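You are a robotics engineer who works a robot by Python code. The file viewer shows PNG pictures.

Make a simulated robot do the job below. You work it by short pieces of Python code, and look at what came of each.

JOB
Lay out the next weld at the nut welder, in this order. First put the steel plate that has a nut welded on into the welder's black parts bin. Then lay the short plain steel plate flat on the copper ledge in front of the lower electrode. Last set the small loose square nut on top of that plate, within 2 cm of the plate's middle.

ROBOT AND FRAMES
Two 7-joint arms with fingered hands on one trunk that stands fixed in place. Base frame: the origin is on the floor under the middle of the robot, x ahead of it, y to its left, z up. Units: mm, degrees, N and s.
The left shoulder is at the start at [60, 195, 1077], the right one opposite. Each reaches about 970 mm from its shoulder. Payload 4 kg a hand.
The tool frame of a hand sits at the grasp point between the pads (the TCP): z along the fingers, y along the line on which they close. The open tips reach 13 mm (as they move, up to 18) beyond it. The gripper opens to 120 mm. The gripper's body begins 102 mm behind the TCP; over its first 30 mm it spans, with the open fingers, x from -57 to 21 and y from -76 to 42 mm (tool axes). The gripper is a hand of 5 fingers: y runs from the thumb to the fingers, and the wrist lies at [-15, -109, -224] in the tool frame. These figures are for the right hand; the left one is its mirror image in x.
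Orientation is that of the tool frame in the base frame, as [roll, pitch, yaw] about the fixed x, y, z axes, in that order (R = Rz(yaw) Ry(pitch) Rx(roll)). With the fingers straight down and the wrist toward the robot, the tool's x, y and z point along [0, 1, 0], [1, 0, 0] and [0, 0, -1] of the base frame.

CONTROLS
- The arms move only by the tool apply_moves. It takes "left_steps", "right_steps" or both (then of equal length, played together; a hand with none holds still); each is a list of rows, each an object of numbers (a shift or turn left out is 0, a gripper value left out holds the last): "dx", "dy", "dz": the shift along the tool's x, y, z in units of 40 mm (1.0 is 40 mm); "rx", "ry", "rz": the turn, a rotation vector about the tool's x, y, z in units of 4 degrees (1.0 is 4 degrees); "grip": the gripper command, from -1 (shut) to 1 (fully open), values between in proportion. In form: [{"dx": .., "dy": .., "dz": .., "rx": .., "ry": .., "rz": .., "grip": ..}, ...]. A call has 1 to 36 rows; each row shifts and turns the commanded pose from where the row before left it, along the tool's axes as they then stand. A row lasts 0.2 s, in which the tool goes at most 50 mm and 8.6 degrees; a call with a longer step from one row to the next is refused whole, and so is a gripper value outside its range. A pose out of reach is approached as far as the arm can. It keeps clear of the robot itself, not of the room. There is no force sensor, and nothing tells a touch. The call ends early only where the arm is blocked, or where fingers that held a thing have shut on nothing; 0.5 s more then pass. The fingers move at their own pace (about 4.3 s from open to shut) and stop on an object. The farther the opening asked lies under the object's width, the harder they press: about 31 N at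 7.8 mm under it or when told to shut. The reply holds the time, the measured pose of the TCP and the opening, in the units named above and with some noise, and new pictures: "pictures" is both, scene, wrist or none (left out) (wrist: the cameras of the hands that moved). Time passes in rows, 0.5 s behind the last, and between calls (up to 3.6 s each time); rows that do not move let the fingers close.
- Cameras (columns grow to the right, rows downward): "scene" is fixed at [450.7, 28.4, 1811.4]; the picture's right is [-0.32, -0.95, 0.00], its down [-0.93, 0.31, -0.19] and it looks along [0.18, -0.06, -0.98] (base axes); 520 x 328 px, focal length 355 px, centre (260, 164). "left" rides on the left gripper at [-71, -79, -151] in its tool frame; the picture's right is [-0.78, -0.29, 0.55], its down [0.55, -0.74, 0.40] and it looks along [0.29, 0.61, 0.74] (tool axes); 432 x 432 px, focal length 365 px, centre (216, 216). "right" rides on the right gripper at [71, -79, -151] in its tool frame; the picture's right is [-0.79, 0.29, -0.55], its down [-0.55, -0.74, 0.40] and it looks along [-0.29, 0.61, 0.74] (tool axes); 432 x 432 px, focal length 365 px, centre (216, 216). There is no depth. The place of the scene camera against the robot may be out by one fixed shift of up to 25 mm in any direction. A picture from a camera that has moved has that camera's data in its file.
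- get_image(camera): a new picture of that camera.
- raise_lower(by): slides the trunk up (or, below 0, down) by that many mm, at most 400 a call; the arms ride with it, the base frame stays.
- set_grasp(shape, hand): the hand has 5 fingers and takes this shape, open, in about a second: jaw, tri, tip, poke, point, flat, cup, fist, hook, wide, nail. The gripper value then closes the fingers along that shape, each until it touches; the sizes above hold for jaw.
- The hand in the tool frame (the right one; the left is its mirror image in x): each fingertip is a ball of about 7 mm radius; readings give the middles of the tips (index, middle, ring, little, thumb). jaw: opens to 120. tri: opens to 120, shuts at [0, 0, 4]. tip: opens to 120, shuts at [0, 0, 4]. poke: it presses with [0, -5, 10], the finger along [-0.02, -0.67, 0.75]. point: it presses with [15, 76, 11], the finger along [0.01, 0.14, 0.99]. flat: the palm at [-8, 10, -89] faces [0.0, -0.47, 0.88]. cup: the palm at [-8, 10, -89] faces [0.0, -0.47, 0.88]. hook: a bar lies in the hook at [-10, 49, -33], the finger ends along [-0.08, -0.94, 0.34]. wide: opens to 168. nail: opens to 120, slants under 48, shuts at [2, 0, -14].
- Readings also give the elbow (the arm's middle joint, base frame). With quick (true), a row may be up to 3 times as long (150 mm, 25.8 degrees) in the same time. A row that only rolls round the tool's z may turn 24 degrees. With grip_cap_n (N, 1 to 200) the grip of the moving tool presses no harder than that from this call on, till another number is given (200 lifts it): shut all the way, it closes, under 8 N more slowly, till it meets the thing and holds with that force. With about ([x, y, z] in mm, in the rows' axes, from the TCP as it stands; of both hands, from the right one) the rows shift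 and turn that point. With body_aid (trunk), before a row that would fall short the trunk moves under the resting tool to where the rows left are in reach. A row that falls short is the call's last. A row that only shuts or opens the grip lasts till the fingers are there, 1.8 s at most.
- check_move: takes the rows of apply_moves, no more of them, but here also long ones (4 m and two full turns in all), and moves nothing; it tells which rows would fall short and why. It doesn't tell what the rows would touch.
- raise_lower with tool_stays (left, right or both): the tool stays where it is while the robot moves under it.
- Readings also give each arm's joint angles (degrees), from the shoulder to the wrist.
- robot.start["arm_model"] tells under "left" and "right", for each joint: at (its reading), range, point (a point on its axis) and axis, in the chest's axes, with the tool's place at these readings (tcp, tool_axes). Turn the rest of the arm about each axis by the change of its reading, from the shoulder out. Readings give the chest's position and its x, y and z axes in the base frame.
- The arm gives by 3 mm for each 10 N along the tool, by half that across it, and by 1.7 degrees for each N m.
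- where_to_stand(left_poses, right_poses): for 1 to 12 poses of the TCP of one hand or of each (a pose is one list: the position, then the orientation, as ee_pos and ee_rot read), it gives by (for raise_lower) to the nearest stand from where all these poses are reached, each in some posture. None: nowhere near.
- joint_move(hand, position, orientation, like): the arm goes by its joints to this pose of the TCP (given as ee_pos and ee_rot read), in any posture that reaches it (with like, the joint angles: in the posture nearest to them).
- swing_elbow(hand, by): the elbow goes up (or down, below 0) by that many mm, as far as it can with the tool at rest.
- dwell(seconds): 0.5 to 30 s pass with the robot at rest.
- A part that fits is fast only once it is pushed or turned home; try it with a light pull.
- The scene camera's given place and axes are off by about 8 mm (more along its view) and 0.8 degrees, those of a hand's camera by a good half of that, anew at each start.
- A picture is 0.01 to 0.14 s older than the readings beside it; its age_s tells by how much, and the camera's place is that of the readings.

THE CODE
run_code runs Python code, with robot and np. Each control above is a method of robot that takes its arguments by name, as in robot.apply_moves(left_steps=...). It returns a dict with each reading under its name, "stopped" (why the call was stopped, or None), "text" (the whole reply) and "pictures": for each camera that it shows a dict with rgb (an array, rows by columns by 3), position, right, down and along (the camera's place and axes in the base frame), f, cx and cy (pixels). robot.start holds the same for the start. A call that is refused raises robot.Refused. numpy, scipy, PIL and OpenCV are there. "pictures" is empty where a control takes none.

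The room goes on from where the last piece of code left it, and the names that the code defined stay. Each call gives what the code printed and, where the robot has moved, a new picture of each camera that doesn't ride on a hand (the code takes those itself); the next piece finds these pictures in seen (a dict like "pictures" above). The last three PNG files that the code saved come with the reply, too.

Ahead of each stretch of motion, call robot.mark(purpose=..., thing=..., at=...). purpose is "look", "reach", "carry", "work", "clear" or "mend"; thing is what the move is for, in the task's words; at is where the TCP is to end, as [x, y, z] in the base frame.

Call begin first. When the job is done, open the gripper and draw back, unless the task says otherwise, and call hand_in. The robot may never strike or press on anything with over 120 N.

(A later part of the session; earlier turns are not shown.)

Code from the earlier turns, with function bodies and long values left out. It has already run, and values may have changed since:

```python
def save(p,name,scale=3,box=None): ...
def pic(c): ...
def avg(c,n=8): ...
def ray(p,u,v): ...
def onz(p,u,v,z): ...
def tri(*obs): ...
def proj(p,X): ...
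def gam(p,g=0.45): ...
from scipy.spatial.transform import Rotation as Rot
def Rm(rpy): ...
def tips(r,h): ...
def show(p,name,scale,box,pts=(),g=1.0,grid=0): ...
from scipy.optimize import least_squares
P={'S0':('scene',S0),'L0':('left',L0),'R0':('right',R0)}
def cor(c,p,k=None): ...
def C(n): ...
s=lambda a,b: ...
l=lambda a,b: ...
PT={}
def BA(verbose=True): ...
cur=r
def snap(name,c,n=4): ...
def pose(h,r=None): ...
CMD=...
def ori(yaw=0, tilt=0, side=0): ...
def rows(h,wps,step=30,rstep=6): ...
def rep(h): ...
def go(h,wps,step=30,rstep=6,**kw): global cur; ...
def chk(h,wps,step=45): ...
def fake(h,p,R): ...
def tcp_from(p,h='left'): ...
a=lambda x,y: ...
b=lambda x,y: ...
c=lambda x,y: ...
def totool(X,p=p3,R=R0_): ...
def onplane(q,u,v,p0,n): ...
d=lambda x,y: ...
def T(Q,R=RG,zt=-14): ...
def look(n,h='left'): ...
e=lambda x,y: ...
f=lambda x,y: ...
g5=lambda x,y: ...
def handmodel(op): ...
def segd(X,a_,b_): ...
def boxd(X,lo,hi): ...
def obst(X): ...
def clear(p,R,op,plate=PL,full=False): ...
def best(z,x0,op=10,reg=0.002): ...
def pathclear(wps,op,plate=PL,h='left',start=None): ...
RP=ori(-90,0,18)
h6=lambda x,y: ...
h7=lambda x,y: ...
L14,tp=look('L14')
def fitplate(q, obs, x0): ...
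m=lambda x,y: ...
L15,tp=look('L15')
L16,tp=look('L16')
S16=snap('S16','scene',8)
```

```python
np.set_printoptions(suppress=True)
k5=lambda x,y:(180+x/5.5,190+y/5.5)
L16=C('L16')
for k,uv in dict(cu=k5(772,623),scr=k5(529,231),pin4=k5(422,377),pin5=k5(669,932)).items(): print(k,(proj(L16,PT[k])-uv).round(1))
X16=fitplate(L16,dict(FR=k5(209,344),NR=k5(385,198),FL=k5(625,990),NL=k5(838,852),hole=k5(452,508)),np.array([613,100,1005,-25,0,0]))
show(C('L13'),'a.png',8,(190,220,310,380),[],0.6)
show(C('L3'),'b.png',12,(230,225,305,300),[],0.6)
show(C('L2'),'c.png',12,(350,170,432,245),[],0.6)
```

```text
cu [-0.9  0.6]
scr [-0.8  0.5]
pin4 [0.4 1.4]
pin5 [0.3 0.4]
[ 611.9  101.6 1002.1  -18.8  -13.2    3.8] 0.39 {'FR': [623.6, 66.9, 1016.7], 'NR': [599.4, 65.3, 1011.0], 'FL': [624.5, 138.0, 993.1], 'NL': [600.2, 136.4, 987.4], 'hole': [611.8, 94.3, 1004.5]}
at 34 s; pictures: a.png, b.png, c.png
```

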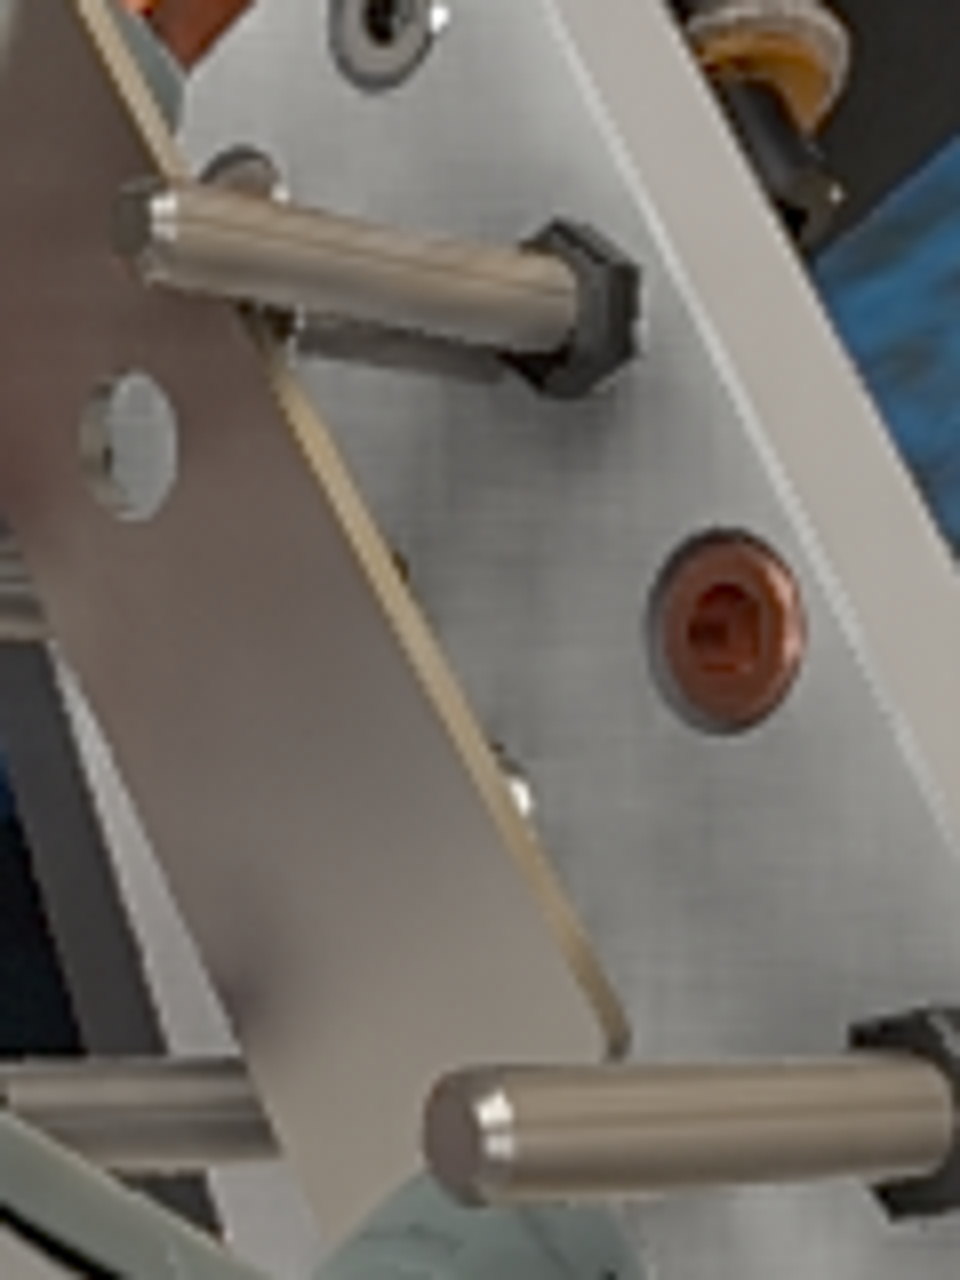

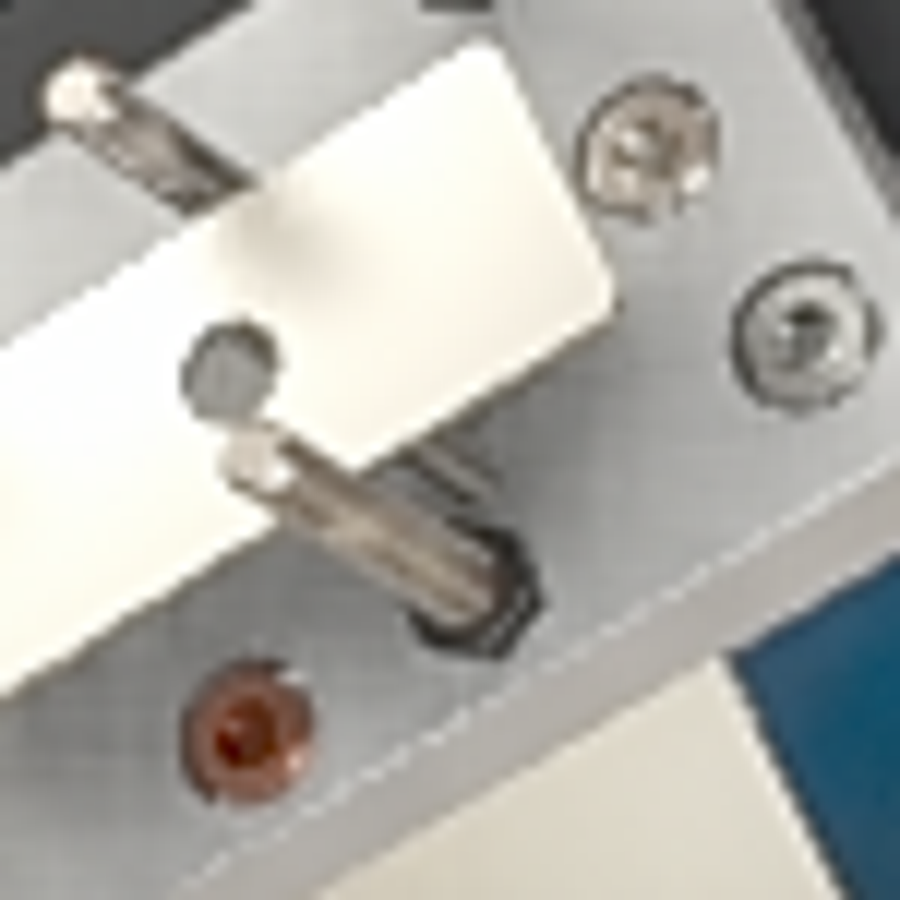

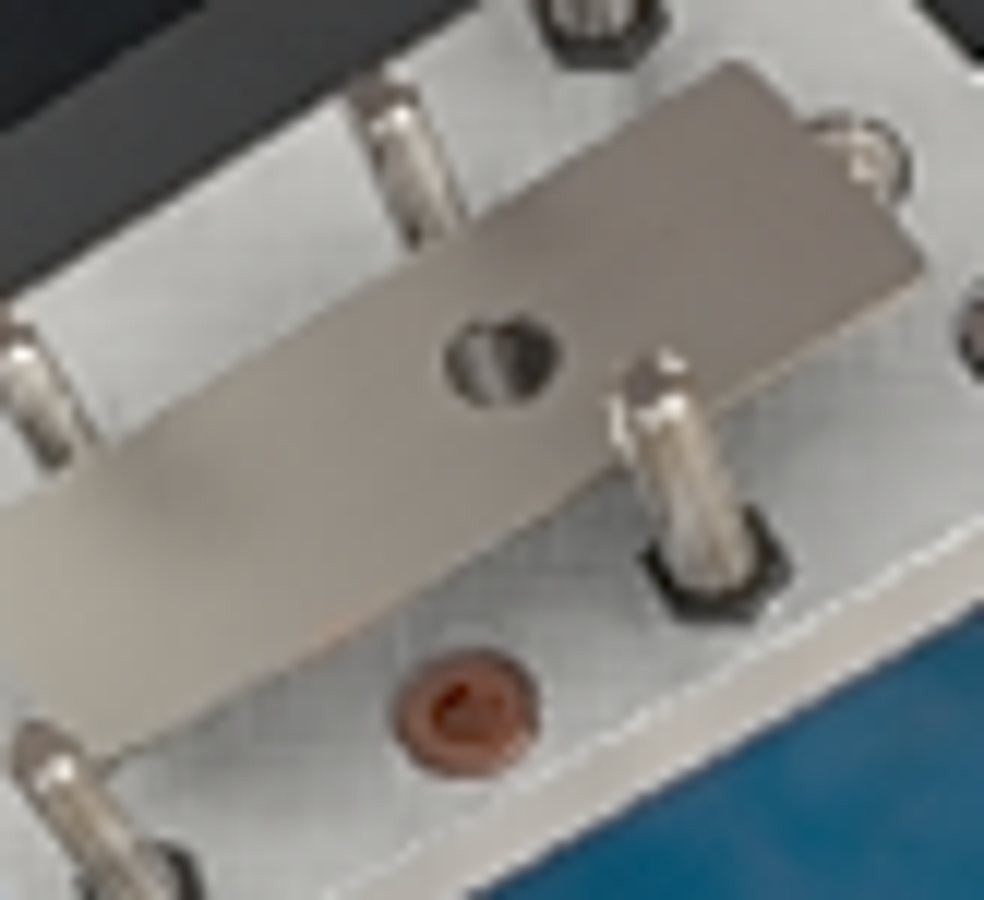

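```python
RN=ori(0,13,-4)
robot.mark(purpose='mend',thing='short plain steel plate',at=[616,110,990])
go('left',[([612,110,1034],RN,38)],step=30,rstep=8)
L17,tp=look('L17')
def plpts(X): return [X[:3]+Rot.from_euler('xyz',X[3:],degrees=True).apply([u,v,0]) for u,v in((12.5,-37.5),(-12.5,-37.5),(12.5,37.5),(-12.5,37.5),(0,-7.7))]
show(L17,'l.png',5.5,(140,190,360,432),list(tp[[0,4]])+plpts(X16)+[PT[k] for k in('pin1','pin2','pin3','pin4','pin5','cu','scr')],0.8)
```

```text
t 37.0 stopped None
left [612.2, 109.1, 1033.6] [167.2, 3.6, 90.0] open 38.3 cmd [ 612.  110. 1034.]
 tips [0.0, 25.7, -13.1] [-0.9, -26.2, -14.6] base [[634.4, 110.3, 1052.0], [583.4, 108.7, 1042.1]]
 elbow [140.8, 108.2, 1406.8] [-76.3, 34.6, -65.7, 120.9, -8.5, -0.5, 28.7] chest [1.0, -0.3, 1077.1]
L17 settled [ 612.7  109.8 1032.8] tips [[634.9, 111.0, 1051.2], [583.9, 109.4, 1041.3]] mid [ 609.4  110.2 1046.3]
at 37 s; pictures: scene, l.png
```

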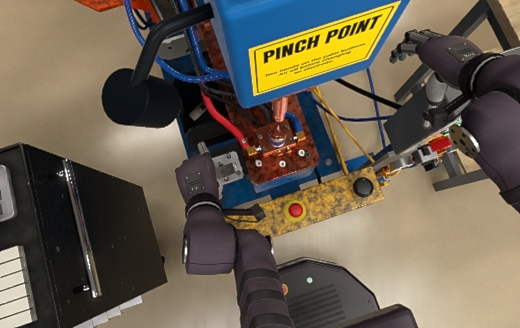

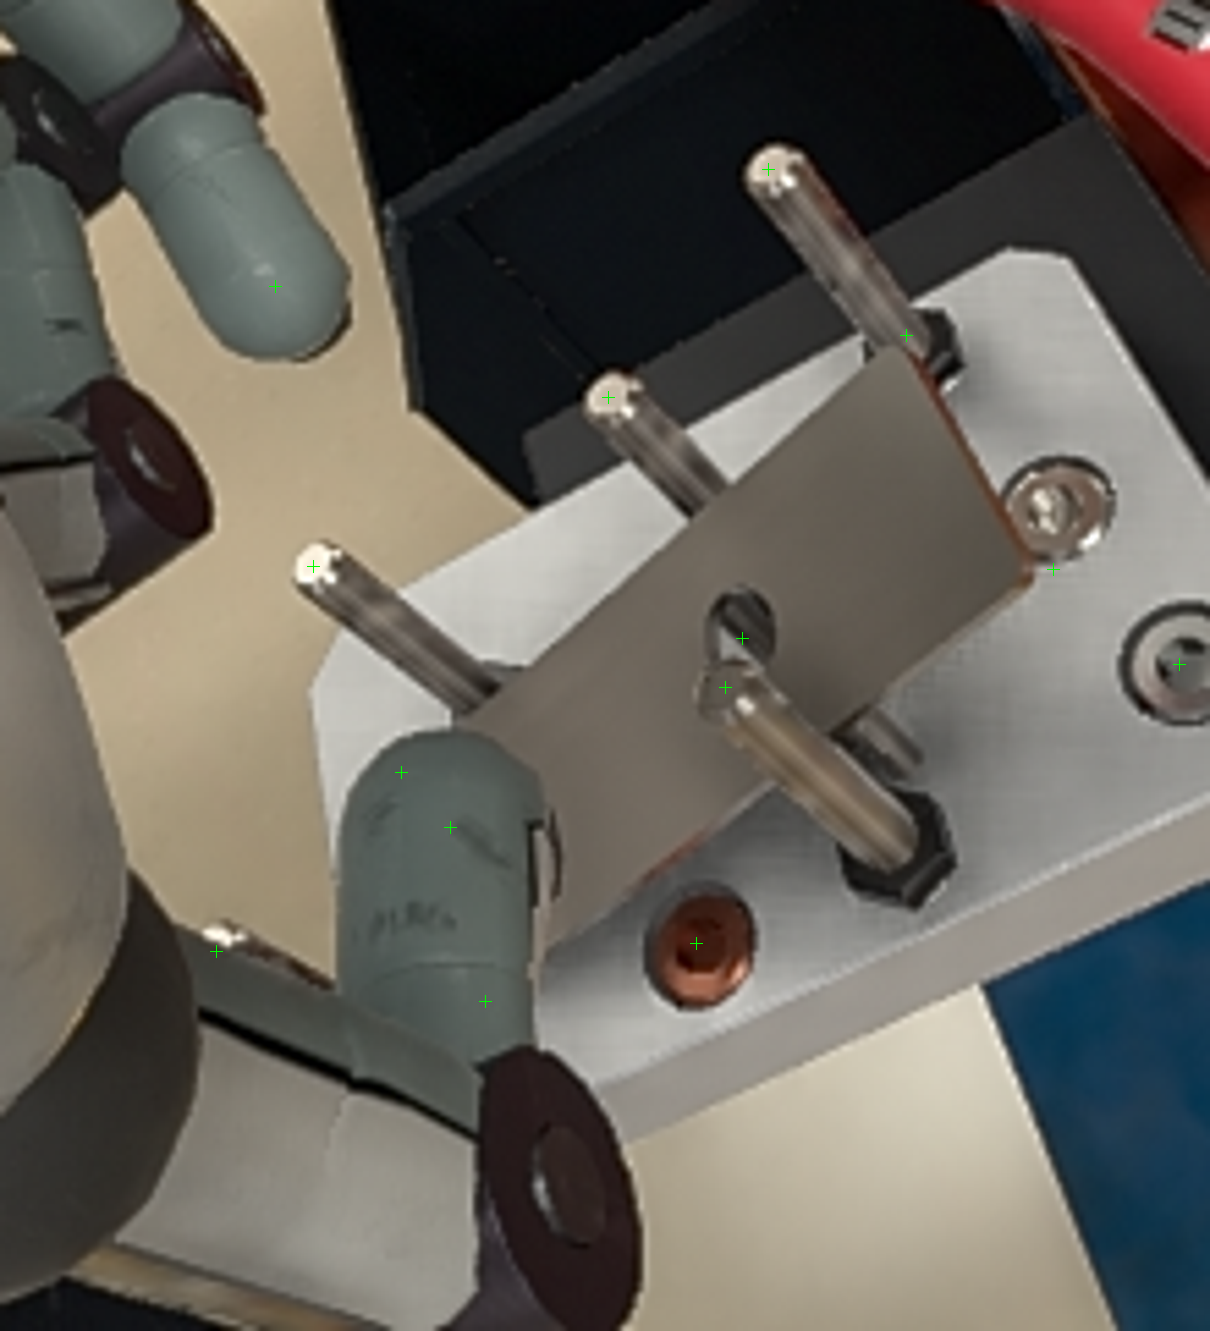

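```python
k7=lambda x,y:(140+x/5.5,190+y/5.5)
L17=C('L17')
def fit2(corners,edges,x0):
    loc={'FR':(12.5,-37.5),'NR':(-12.5,-37.5),'FL':(12.5,37.5),'NL':(-12.5,37.5),'hole':(0,-7.6)}
    def Wd(x,k): return x[:3]+Rot.from_euler('xyz',x[3:6],degrees=True).apply([*loc[k],0])
    def rs(x):
        r=[]
        for q,k,uv in corners: r+=list(proj(q,Wd(x,k))-uv)
        for q,k1,k2,uv in edges:
            a_,b_=proj(q,Wd(x,k1)),proj(q,Wd(x,k2));t=(b_-a_)/np.linalg.norm(b_-a_);w=np.array(uv)-a_;r.append(t[0]*w[1]-t[1]*w[0])
        return np.array(r)
    so=least_squares(rs,x0);print(so.x.round(1),so.fun.round(1),{k:Wd(so.x,k).round(1).tolist() for k in loc});return so.x
X17=fit2([(L16,'FR',k5(209,344)),(L16,'NR',k5(385,198)),(L16,'FL',k5(625,990)),(L16,'NL',k5(838,852)),(L16,'hole',k5(452,508)),(L17,'FR',k7(897,339)),(L17,'NR',k7(1032,575)),(L17,'hole',k7(741,632))],
 [(L17,'FR','FL',k7(530,668)),(L17,'NR','NL',k7(560,935)),(L17,'NR','NL',k7(770,780))],X16)
show(L17,'a.png',14,(160,215,215,265),[],0.7);show(L17,'b.png',14,(195,315,255,380),[],0.7)
show(L16,'c.png',10,(175,245,245,355),[],0.7)
```

```text
[ 612.5  101.7 1001.5  -22.2  -11.5    1.8] [-0.4 -0.5 -1.   0.4 -0.3 -0.8  0.   1.   0.3  1.   0.4 -0.4  0.6 -0.1
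 -0.4  1.1 -0.2  0.9 -0.1] {'FR': [623.0, 67.3, 1017.9], 'NR': [598.5, 66.6, 1012.9], 'FL': [626.5, 136.9, 990.1], 'NL': [602.0, 136.2, 985.1], 'hole': [612.2, 94.7, 1004.3]}
at 37 s; pictures: a.png, b.png, c.png
```

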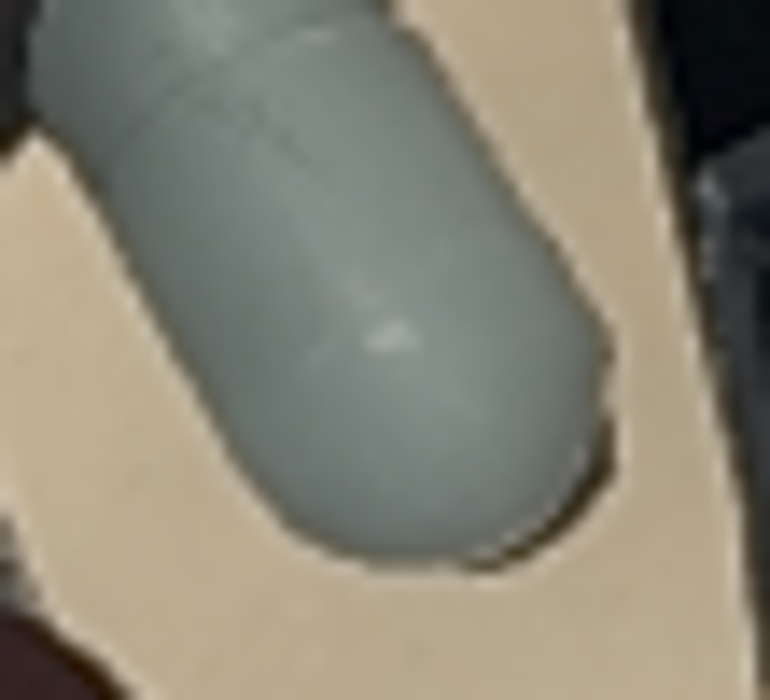

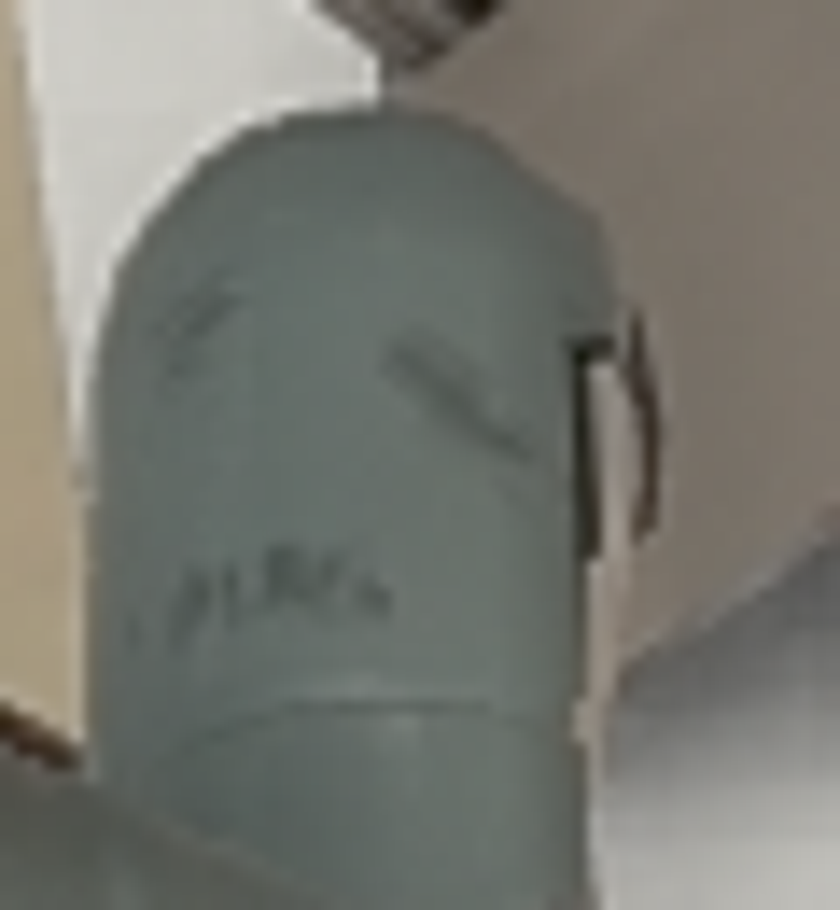

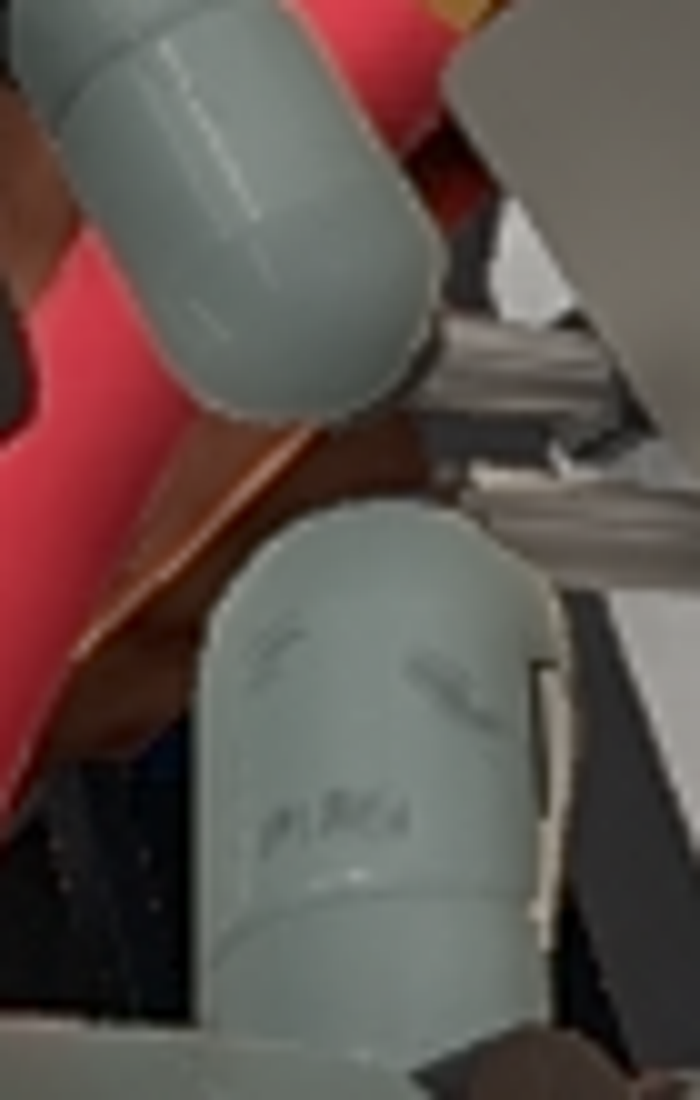

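```python
p17=tcp_from(P['L17'][1]);R17=Rm(cur['left_ee_rot']);print(cur['left_fingertips'])
for n,(u,v),xs in (('midDIPdisc',(166.4,274),(0,2,4)),('midPIPdisc',(149,212),(1,3,5)),('idxDIPdisc',k7(228,55),(-10,-8,-6)),('thIPdisc',k7(570,1182),(-11,-9)),('idxball',(160+430/14,215+392/14),(-1,0,1)),('nailA',(160+612/14,215+440/14),(-3,0,3)),('nailB',(160+565/14,215+530/14),(-3,0,3)),('nailC',(160+480/14,215+572/14),(0,3,5)),('thball',(195+345/14,315+375/14),(-1,0,1)),('thnail',(195+655/14,315+420/14),(-5,-3,0))):
    print(n,[totool(onplane(L17,u,v,p17+R17[:,0]*x,R17[:,0]),p17,R17).tolist() for x in xs])
Rp=Rot.from_euler('xyz',X17[3:],degrees=True).as_matrix()
def pinclear(p,R,op):
    H=handmodel(op);X=p+H[:,:3]@R.T;o={}
    for k in('pin1','pin2','pin3','pin4','pin5'):
        t=PT[k];dd=segd(X,t-[0,0,2.5],[t[0],t[1],985])-3-H[:,3];o[k]=(round(float(dd.min()),1),H[dd.argmin(),:3].round().tolist())
    o['base']=round(float((X[:,2]-H[:,3]).min()-984.5),1);return o
for u in(8,-25):
  for side in(-8,-14,-20):
    Qp=X17[:3]+Rp@[0,u,0];y=Rp[:,0];z=-Rot.from_rotvec(y*np.radians(side+22.2)).apply(Rp[:,2]);R=np.array([np.cross(y,z),y,z]).T
    p=Qp+R@[0,2,7.3]
    print(u,side,Qp.round(1),p.round(1),Rot.from_matrix(R).as_euler('xyz',degrees=True).round(1));print('   ',pinclear(p,R,34));print('   ',pinclear(p,R,16))
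```

```text
[[0.0, 25.7, -13.1], [8.2, -8.0, -56.3], [23.9, -10.0, -66.0], [36.9, -11.0, -73.1], [-0.9, -26.2, -14.6]]
midDIPdisc [[-0.0, -2.2, -40.4], [2.0, 0.1, -37.3], [4.0, 2.3, -34.3]]
midPIPdisc [[1.0, 31.9, -40.1], [3.0, 35.0, -37.1], [5.0, 38.2, -34.1]]
idxDIPdisc [[-10.0, 38.3, -27.5], [-8.0, 42.3, -23.5], [-6.0, 46.3, -19.4]]
thIPdisc [[-11.0, -54.9, -33.5], [-9.0, -54.1, -29.6]]
idxball [[-1.0, 23.8, -14.6], [0.0, 25.3, -12.7], [1.0, 26.8, -10.7]]
nailA [[-3.0, 23.9, -6.2], [0.0, 28.6, 0.2], [3.0, 33.3, 6.6]]
nailB [[-3.0, 17.5, -12.1], [-0.0, 21.9, -6.0], [3.0, 26.3, 0.1]]
nailC [[0.0, 17.2, -13.2], [3.0, 21.4, -7.5], [5.0, 24.2, -3.6]]
thball [[-1.0, -27.2, -17.0], [0.0, -26.4, -15.1], [1.0, -25.7, -13.2]]
thnail [[-5.0, -29.0, -7.0], [-3.0, -27.5, -2.6], [-0.0, -25.2, 3.9]]
8 -8 [612.9 109.2 998.6] [616.3 108.3 991.9] [168.4   7.8  90.2]
    {'pin1': (-1.3, [11.0, 21.0, -36.0]), 'pin2': (6.8, [-1.0, 23.0, -14.0]), 'pin3': (28.5, [-1.0, 34.0, -18.0]), 'pin4': (7.9, [0.0, -26.0, -14.0]), 'pin5': (5.8, [26.0, 2.0, -42.0]), 'base': 7.5}
    {'pin1': (-1.3, [11.0, 21.0, -36.0]), 'pin2': (5.5, [-1.0, 19.0, -16.0]), 'pin3': (28.3, [-2.0, 34.0, -23.0]), 'pin4': (6.0, [0.0, -17.0, -14.0]), 'pin5': (5.8, [26.0, 2.0, -42.0]), 'base': 9.3}
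8 -14 [612.9 109.2 998.6] [616.3 107.5 992. ] [168.1  13.7  88.9]
    {'pin1': (-3.6, [11.0, 21.0, -36.0]), 'pin2': (7.5, [-1.0, 23.0, -14.0]), 'pin3': (29.7, [-1.0, 34.0, -18.0]), 'pin4': (8.5, [0.0, -26.0, -14.0]), 'pin5': (3.0, [26.0, -1.0, -46.0]), 'base': 7.3}
    {'pin1': (-3.6, [11.0, 21.0, -36.0]), 'pin2': (6.4, [-1.0, 14.0, -14.0]), 'pin3': (30.0, [-2.0, 34.0, -23.0]), 'pin4': (6.7, [0.0, -17.0, -14.0]), 'pin5': (3.0, [26.0, -1.0, -46.0]), 'base': 9.1}
8 -20 [612.9 109.2 998.6] [616.3 106.8 992.2] [167.8  19.6  87.6]
    {'pin1': (-5.4, [11.0, 21.0, -36.0]), 'pin2': (8.1, [-1.0, 23.0, -14.0]), 'pin3': (30.7, [-1.0, 28.0, -16.0]), 'pin4': (9.1, [0.0, -26.0, -14.0]), 'pin5': (1.2, [26.0, -1.0, -46.0]), 'base': 7.1}
    {'pin1': (-5.4, [11.0, 21.0, -36.0]), 'pin2': (7.1, [-1.0, 14.0, -14.0]), 'pin3': (31.4, [-1.0, 29.0, -21.0]), 'pin4': (7.3, [0.0, -17.0, -14.0]), 'pin5': (1.2, [26.0, -1.0, -46.0]), 'base': 8.9}
-25 -8 [ 611.3   78.5 1010.8] [ 614.8   77.6 1004.1] [168.4   7.8  90.2]
    {'pin1': (19.3, [28.0, 24.0, -42.0]), 'pin2': (5.2, [-1.0, 23.0, -14.0]), 'pin3': (1.8, [-1.0, 28.0, -16.0]), 'pin4': (5.9, [0.0, -26.0, -14.0]), 'pin5': (24.4, [42.0, 3.0, -50.0]), 'base': 19.7}
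    {'pin1': (19.3, [28.0, 24.0, -42.0]), 'pin2': (4.5, [-1.0, 19.0, -16.0]), 'pin3': (4.4, [-1.0, 29.0, -21.0]), 'pin4': (2.2, [0.0, -17.0, -14.0]), 'pin5': (24.4, [42.0, 3.0, -50.0]), 'base': 21.5}
-25 -14 [ 611.3   78.5 1010.8] [ 614.8   76.9 1004.2] [168.1  13.7  88.9]
    {'pin1': (14.8, [28.0, 24.0, -42.0]), 'pin2': (4.5, [-1.0, 23.0, -14.0]), 'pin3': (2.5, [-1.0, 28.0, -16.0]), 'pin4': (5.4, [0.0, -26.0, -14.0]), 'pin5': (18.9, [42.0, 3.0, -50.0]), 'base': 19.5}
    {'pin1': (14.8, [28.0, 24.0, -42.0]), 'pin2': (3.6, [-1.0, 19.0, -16.0]), 'pin3': (5.2, [-1.0, 29.0, -21.0]), 'pin4': (1.5, [0.0, -17.0, -14.0]), 'pin5': (18.9, [42.0, 3.0, -50.0]), 'base': 21.3}
-25 -20 [ 611.3   78.5 1010.8] [ 614.7   76.2 1004.4] [167.8  19.6  87.6]
    {'pin1': (10.2, [28.0, 24.0, -42.0]), 'pin2': (3.9, [-1.0, 23.0, -14.0]), 'pin3': (3.1, [-1.0, 28.0, -16.0]), 'pin4': (4.8, [0.0, -26.0, -14.0]), 'pin5': (13.8, [42.0, 3.0, -50.0]), 'base': 19.3}
    {'pin1': (10.2, [28.0, 24.0, -42.0]), 'pin2': (2.7, [-1.0, 19.0, -16.0]), 'pin3': (5.9, [-1.0, 29.0, -21.0]), 'pin4': (0.8, [0.0, -17.0, -14.0]), 'pin5': (13.8, [42.0, 3.0, -50.0]), 'base': 21.1}
at 37 s; pictures: none, as the robot has not moved
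```

```python
Qp=X17[:3]+Rp@[0,3.8,-0.75]
pG=Qp+RN@[0.5,1.8,13.4];print(Qp.round(1),pG.round(1),pinclear(pG,RN,34))
off=np.array([0.7,-0.2,-1.2])
go('left',[(pG-off+[0,0.8,30],RN,35,8),(pG-off+[0,0,0.5],RN,35,6)])
L18,tp=look('L18')
show(L18,'l.png',5.5,(120,170,340,412),list(tp[[0,4]])+plpts(X17)+[PT[k] for k in('pin1','pin2','pin3','pin4','pin5','cu','scr')],0.8)
```

```text
[612.8 105.  999.4] [617.6 104.6 986.8] {'pin1': (-0.4, [11.0, 21.0, -36.0]), 'pin2': (2.7, [-1.0, 23.0, -14.0]), 'pin3': (23.2, [-1.0, 34.0, -18.0]), 'pin4': (3.8, [0.0, -26.0, -14.0]), 'pin5': (6.6, [26.0, -1.0, -46.0]), 'base': 1.7}
t 39.0 stopped None
left [617.5, 104.4, 989.2] [167.2, 3.4, 89.9] open 36.3 cmd [616.9 104.8 988.5]
 tips [-0.6, 24.9, -13.0] [-0.9, -26.2, -14.6] base [[638.9, 104.8, 1007.4], [588.7, 104.1, 997.7]]
 elbow [169.3, 85.6, 1394.2] [-70.5, 39.5, -60.5, 122.1, -6.4, -7.2, 29.0] chest [1.4, -0.9, 1076.5]
L18 settled [617.7 104.7 988.9] tips [[639.1, 105.1, 1007.1], [588.9, 104.4, 997.4]] mid [ 614.   104.7 1002.2]
at 39 s; pictures: scene, l.png
```

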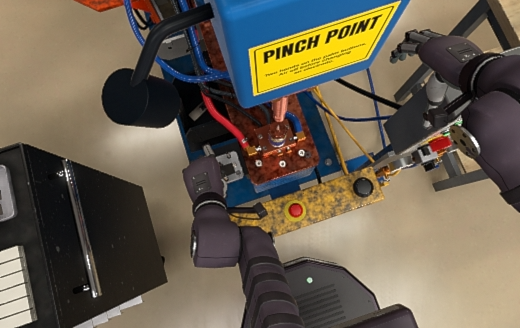

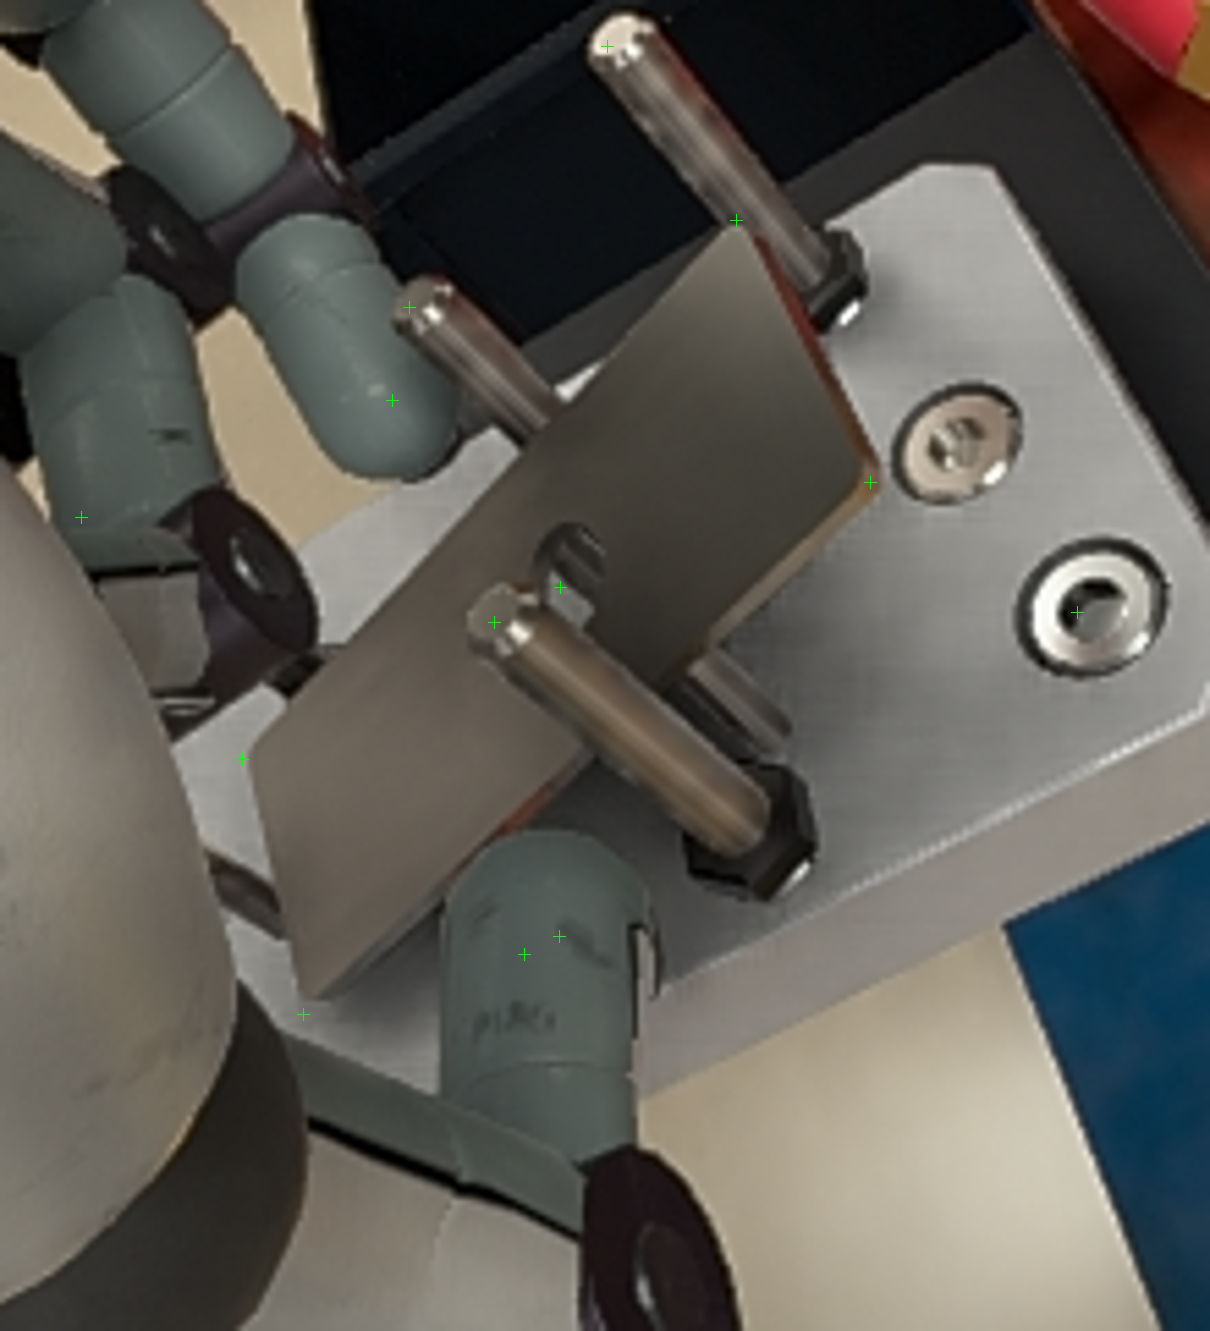

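```python
k8=lambda x,y:(120+x/5.5,170+y/5.5)
L18=C('L18');p18=tcp_from(P['L18'][1]);R18=Rm(cur['left_ee_rot'])
def shiftfit(q,obs):
    def sh(t): w=dict(q);w['position']=q['position']+t;return w
    so=least_squares(lambda t:np.concatenate([proj(sh(t),PT[k])-uv for k,uv in obs.items()]+[t*0.7]),np.zeros(3));print('shift',so.x.round(1),so.fun.round(1));return sh(so.x),so.x
Q18,t18=shiftfit(L18,dict(pin3=k8(618,40),pin2=k8(418,302),pin4=k8(497,614),scr=k8(1091,607)))
Q17,t17=shiftfit(L17,dict(pin3=k7(771,168),pin2=k7(608,395),pin1=k7(315,564),pin4=k7(725,688),cu=k7(700,946),scr=k7(1187,662)))
Q16,t16=shiftfit(L16,dict(cu=k5(772,623),scr=k5(529,231),pin4=k5(422,377),pin5=k5(669,932)))
c18=[(Q18,'FR',k8(738,216)),(Q18,'NR',k8(868,476)),(Q18,'FL',k8(247,745)),(Q18,'NL',k8(302,1000)),(Q18,'hole',k8(569,572))]
X18=fit2([(Q16,'FR',k5(209,344)),(Q16,'NR',k5(385,198)),(Q16,'FL',k5(625,990)),(Q16,'NL',k5(838,852)),(Q16,'hole',k5(452,508)),(Q17,'FR',k7(897,339)),(Q17,'NR',k7(1027,570)),(Q17,'hole',k7(741,632))]+c18,[],X17)
Xs=fit2(c18,[],X17)
for X in(X18,Xs):
    c_=[totool(w,p18+t18,R18) for w in plpts(X)]
    at=lambda u,v:(u+(v-u)*(-0.4-u[0])/(v[0]-u[0])).round(1)
    print('far edge top at x=0',at(c_[0],c_[2]),'near edge top',at(c_[1],c_[3]))
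for n,uv in(('idx',k8(390,406)),('th',k8(544,935))): print(n,[totool(onplane(L18,*uv,p18+R18[:,0]*x,R18[:,0]),p18,R18).tolist() for x in(-1,0,1)])
```

```text
shift [ 0.2  0.9 -0.4] [-0.5 -0.1 -0.3 -0.2  1.1  0.4 -0.7 -0.   0.2  0.6 -0.3]
shift [ 0.4  0.4 -0.5] [-0.  -0.1  0.4  0.2 -0.2  0.3  0.5 -0.1 -0.2 -0.4 -0.6  0.3  0.3  0.3
 -0.4]
shift [ 0.5  0.  -0.4] [-0.7 -0.  -0.6 -0.2  0.5  0.6  0.5 -0.2  0.4  0.  -0.3]
[ 613.   102.  1001.5  -22.5  -10.8    1. ] [-0.6 -0.7 -1.2  0.4 -0.8 -0.6 -0.5  1.8 -0.   1.2  0.4 -1.   0.8  0.5
 -0.8  0.5  0.6 -0.7  0.6 -0.2  0.5  0.9  0.8  0.9 -1.1  1.5] {'FR': [623.2, 67.5, 1018.0], 'NR': [598.7, 67.1, 1013.3], 'FL': [627.3, 136.9, 989.8], 'NL': [602.8, 136.5, 985.1], 'hole': [612.6, 95.0, 1004.4]}
[ 614.7  102.7 1000.1  -21.7  -10.9    1.2] [ 0.5 -0.1  0.3 -0.5  0.   0.1  0.4 -0.5 -1.2  1. ] {'FR': [625.0, 68.1, 1016.1], 'NR': [600.5, 67.6, 1011.4], 'FL': [628.9, 137.9, 988.9], 'NL': [604.3, 137.4, 984.1], 'hole': [614.3, 95.7, 1002.9]}
far edge top at x=0 [ -0.4  10.4 -11.8] near edge top [ -0.4 -14.6 -12.6]
far edge top at x=0 [ -0.4  11.8 -10.5] near edge top [ -0.4 -13.2 -11.2]
idx [[-1.0, 23.3, -14.6], [0.0, 24.8, -12.7], [1.0, 26.3, -10.8]]
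th [[-1.0, -26.5, -17.0], [-0.0, -25.7, -15.1], [1.0, -24.9, -13.2]]
at 39 s; pictures: none, as the robot has not moved
```

```python
pc=CMD['left'][0]+RN[:,2]*1.9
go('left',[(pc,RN,35),(pc,RN,35),(pc,RN,0)],grip_cap_n=7)
L19,tp=look('L19')
show(L19,'l.png',5.5,(120,170,340,412),list(tp[[0,4]])+plpts(X18)+[PT[k] for k in('pin1','pin2','pin3','pin4','pin5','cu','scr')],0.8)
```

```text
t 41.2 stopped None
left [617.1, 104.3, 987.1] [167.1, 3.8, 89.6] open 19.8 cmd [617.3 104.7 986.6]
 tips [-1.4, 16.0, -12.8] [-1.1, -19.8, -13.8] base [[629.8, 103.9, 1003.2], [594.7, 104.0, 996.2]]
 elbow [169.8, 86.2, 1393.4] [-70.0, 39.4, -60.0, 122.4, -6.4, -7.8, 28.9] chest [1.6, -0.8, 1076.4]
L19 settled [617.8 105.3 986.3] tips [[630.5, 104.9, 1002.4], [595.4, 105.0, 995.4]] mid [613.  104.9 998.9]
at 41 s; pictures: scene, l.png
```

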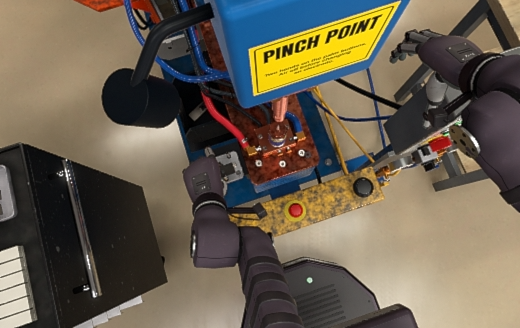

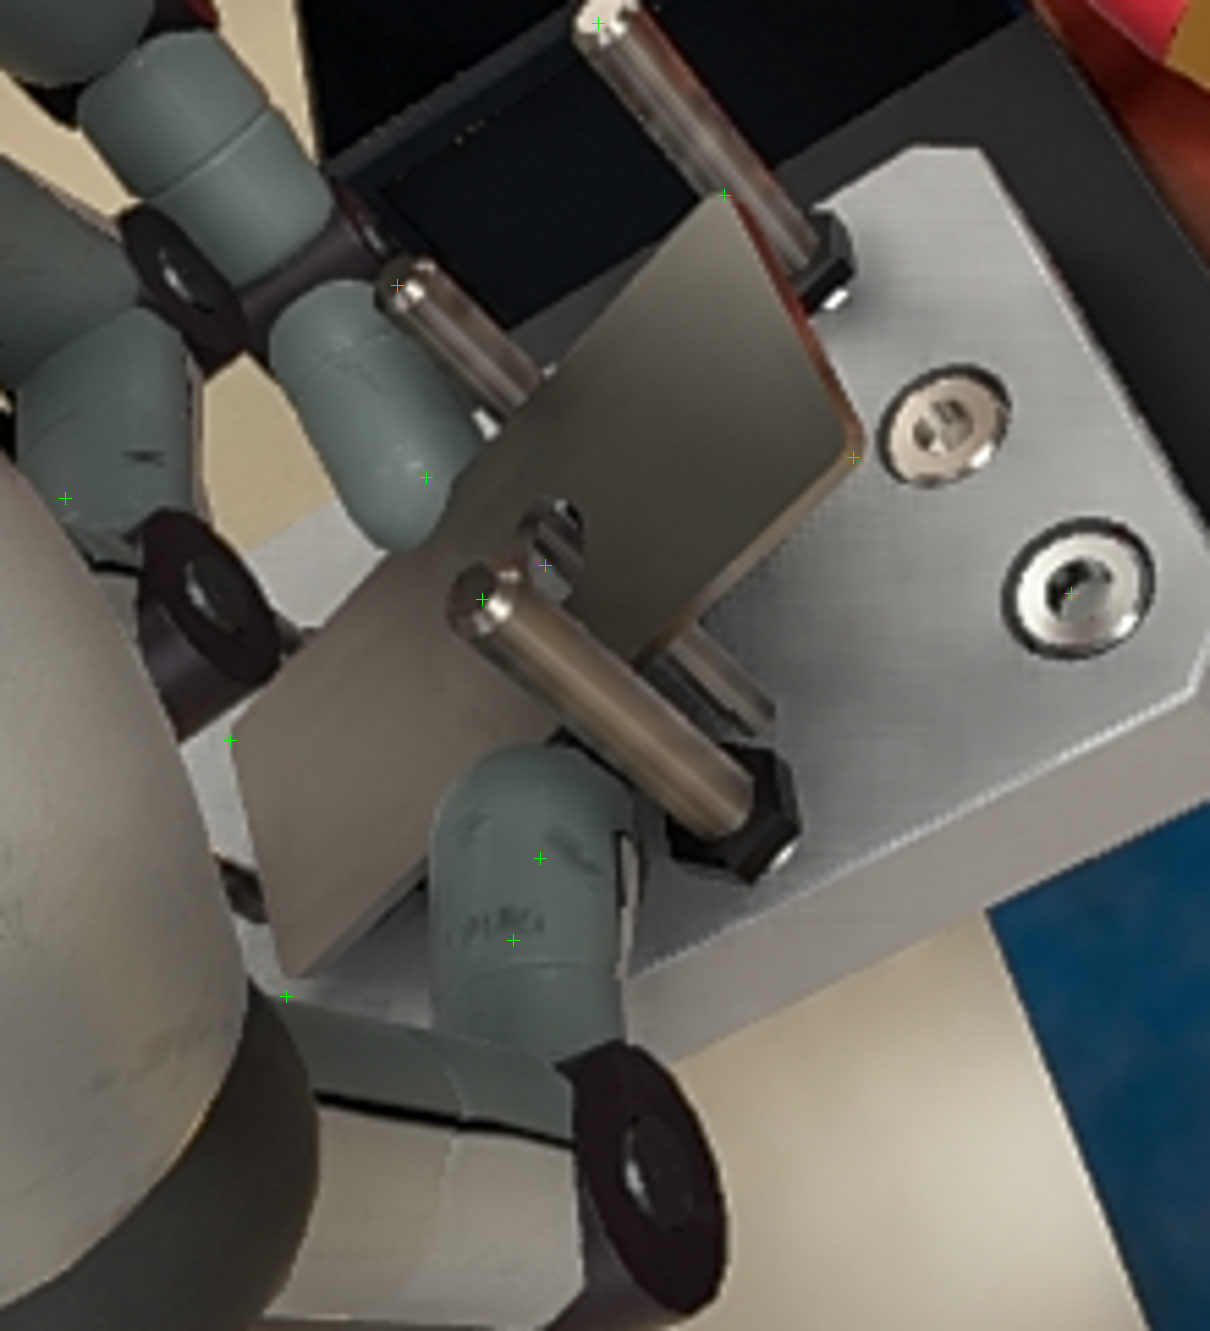

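```python
def ledgeclear(p,R,op):
    H=handmodel(op);X=p+H[:,:3]@R.T;r=H[:,3]
    D={'block':boxd(X,(625,-90,960),(690,-6.5,982.5)),'el':segd(X,(652,-50,970),(652,-50,1045))-19.5,'hex':np.maximum(np.hypot(X[:,0]-652,X[:,1]+50)-22,np.abs(X[:,2]-1056)-11),
       'fit':np.minimum(segd(X,(618,-45.7,972.3),(630,-45.7,972.3)),segd(X,(618,-67,972.3),(630,-67,972.3)))-7,'scr':np.minimum(segd(X,(638,-14,980),(638,-14,984)),segd(X,(638,-81,980),(638,-81,984)))-4.5,
       'elbR':boxd(X,(635,-122,964),(654,-100,982)),'up':segd(X,(652,-50,1120),(652,-50,1300))-14}
    return {k:round(float((v-r).min()),1) for k,v in D.items() if (v-r).min()<15}
qt=np.array([-1,-2,-13.3])
for X_ in(583,586):
 for Y_ in(-24,-32,-42):
  for tilt,side in((13,8),(13,17),(18,8),(18,17),(22,17)):
    R=ori(0,tilt,0)@Rot.from_euler('y',side,degrees=True).as_matrix()
    p=np.array([X_,Y_,0])-R@qt;p[2]=964.5+8.8-(R@[-1,-19.8,-14.3])[2]
    print(X_,Y_,tilt,side,'z axis',R[:,2].round(2),'pinch z',(p+R@qt)[2].round(1),ledgeclear(p,R,31))
```

```text
583 -24 13 8 z axis [ 0.22  0.14 -0.96] pinch z 976.3 {'block': 3.0, 'el': -0.8, 'hex': 1.5, 'fit': 11.6, 'scr': 8.7}
583 -24 13 17 z axis [ 0.22  0.29 -0.93] pinch z 976.4 {'block': 2.8, 'el': -4.4, 'hex': -1.3, 'fit': 11.1, 'scr': 9.3}
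583 -24 18 8 z axis [ 0.31  0.14 -0.94] pinch z 977.9 {'block': 7.7, 'el': 2.4, 'hex': 2.3, 'fit': 14.0, 'scr': 12.8}
583 -24 18 17 z axis [ 0.3   0.29 -0.91] pinch z 977.9 {'block': 7.5, 'el': -0.9, 'hex': 0.9, 'fit': 13.6, 'scr': 13.2}
583 -24 22 17 z axis [ 0.36  0.29 -0.89] pinch z 979.1 {'block': 10.7, 'el': 2.2, 'hex': 2.0}
583 -32 13 8 z axis [ 0.22  0.14 -0.96] pinch z 976.3 {'block': 3.0, 'el': -5.5, 'hex': -0.9, 'fit': 5.6, 'scr': 13.9}
583 -32 13 17 z axis [ 0.22  0.29 -0.93] pinch z 976.4 {'block': 2.8, 'el': -7.9, 'hex': -1.3, 'fit': 5.3, 'scr': 14.8}
583 -32 18 8 z axis [ 0.31  0.14 -0.94] pinch z 977.9 {'block': 7.7, 'el': -1.8, 'hex': 1.4, 'fit': 8.7}
583 -32 18 17 z axis [ 0.3   0.29 -0.91] pinch z 977.9 {'block': 7.5, 'el': -3.9, 'hex': -0.2, 'fit': 8.4}
583 -32 22 17 z axis [ 0.36  0.29 -0.89] pinch z 979.1 {'block': 10.7, 'el': -0.5, 'hex': 0.3, 'fit': 10.7}
583 -42 13 8 z axis [ 0.22  0.14 -0.96] pinch z 976.3 {'block': 3.0, 'el': -8.4, 'hex': -1.1, 'fit': 1.1}
583 -42 13 17 z axis [ 0.22  0.29 -0.93] pinch z 976.4 {'block': 2.8, 'el': -8.3, 'hex': 0.3, 'fit': 0.9}
583 -42 18 8 z axis [ 0.31  0.14 -0.94] pinch z 977.9 {'block': 7.7, 'el': -4.2, 'hex': 0.6, 'fit': 4.7}
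583 -42 18 17 z axis [ 0.3   0.29 -0.91] pinch z 977.9 {'block': 7.5, 'el': -4.3, 'hex': 1.2, 'fit': 4.7}
583 -42 22 17 z axis [ 0.36  0.29 -0.89] pinch z 979.1 {'block': 10.7, 'el': -0.9, 'hex': 0.8, 'fit': 7.1}
586 -24 13 8 z axis [ 0.22  0.14 -0.96] pinch z 976.3 {'block': 1.7, 'el': -2.9, 'hex': -1.3, 'fit': 10.8, 'scr': 6.9}
586 -24 13 17 z axis [ 0.22  0.29 -0.93] pinch z 976.4 {'block': 1.5, 'el': -6.8, 'hex': -1.7, 'fit': 10.4, 'scr': 7.5}
586 -24 18 8 z axis [ 0.31  0.14 -0.94] pinch z 977.9 {'block': 5.7, 'el': 0.1, 'hex': 1.3, 'fit': 13.0, 'scr': 11.1}
586 -24 18 17 z axis [ 0.3   0.29 -0.91] pinch z 977.9 {'block': 5.5, 'el': -3.5, 'hex': -1.0, 'fit': 12.8, 'scr': 11.5}
586 -24 22 17 z axis [ 0.36  0.29 -0.89] pinch z 979.1 {'block': 8.8, 'el': -0.5, 'hex': 0.1, 'fit': 14.6, 'scr': 14.8}
586 -32 13 8 z axis [ 0.22  0.14 -0.96] pinch z 976.3 {'block': 1.7, 'el': -8.1, 'hex': -3.8, 'fit': 4.7, 'scr': 12.5}
586 -32 13 17 z axis [ 0.22  0.29 -0.93] pinch z 976.4 {'block': 1.5, 'el': -10.7, 'hex': -1.5, 'fit': 4.3, 'scr': 13.4}
586 -32 18 8 z axis [ 0.31  0.14 -0.94] pinch z 977.9 {'block': 5.7, 'el': -4.5, 'hex': -1.6, 'fit': 7.2}
586 -32 18 17 z axis [ 0.3   0.29 -0.91] pinch z 977.9 {'block': 5.5, 'el': -6.8, 'hex': -1.0, 'fit': 7.2}
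586 -32 22 17 z axis [ 0.36  0.29 -0.89] pinch z 979.1 {'block': 8.8, 'el': -3.4, 'hex': 0.1, 'fit': 9.2}
586 -42 13 8 z axis [ 0.22  0.14 -0.96] pinch z 976.3 {'block': 1.7, 'el': -11.4, 'hex': -3.8, 'fit': -0.2}
586 -42 13 17 z axis [ 0.22  0.29 -0.93] pinch z 976.4 {'block': 1.5, 'el': -11.3, 'hex': -1.3, 'fit': -0.3}
586 -42 18 8 z axis [ 0.31  0.14 -0.94] pinch z 977.9 {'block': 5.7, 'el': -7.2, 'hex': -2.4, 'fit': 2.8}
586 -42 18 17 z axis [ 0.3   0.29 -0.91] pinch z 977.9 {'block': 5.5, 'el': -7.3, 'hex': -1.0, 'fit': 2.8}
586 -42 22 17 z axis [ 0.36  0.29 -0.89] pinch z 979.1 {'block': 8.8, 'el': -3.8, 'hex': 0.1, 'fit': 5.3}
at 41 s; pictures: none, as the robot has not moved
```

```python
RL=ori(0,20,0)@Rot.from_euler('y',5,degrees=True).as_matrix()
pL=np.array([584,-24,0])-RL@qt;pL[2]=964.5+8.8-(RL@[-1,-19.8,-14.3])[2];print(pL,ledgeclear(pL,RL,30))
robot.mark(purpose='carry',thing='short plain steel plate',at=pL.round().tolist())
go('left',[(pc+[0.7,0,8],RN,0,4),(pc+[1,0,48],RN,0,10)])
L20,tp=look('L20')
show(L20,'l.png',5.5,(120,170,340,412),list(tp[[0,4]]),0.8)
```

```text
[590.38113431 -21.84463392 966.76742811] {'block': 8.8, 'el': 4.4, 'hex': 3.9, 'fit': 14.7, 'scr': 14.0}
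t 43.4 stopped None
left [619.8, 104.0, 1035.1] [167.0, 4.0, 89.8] open 19.8 cmd [ 618.3  104.7 1034.6]
 tips [-1.2, 16.3, -12.7] [-1.1, -19.8, -13.8] base [[632.8, 103.9, 1051.2], [597.4, 103.6, 1044.1]]
 elbow [149.9, 103.6, 1406.7] [-75.0, 35.1, -64.3, 119.4, -7.7, -0.2, 28.2] chest [1.5, -0.5, 1076.4]
L20 settled [ 620.5  104.4 1034.8] tips [[633.5, 104.3, 1050.9], [598.1, 104.0, 1043.8]] mid [ 615.8  104.1 1047.4]
at 43 s; pictures: scene, l.png
```

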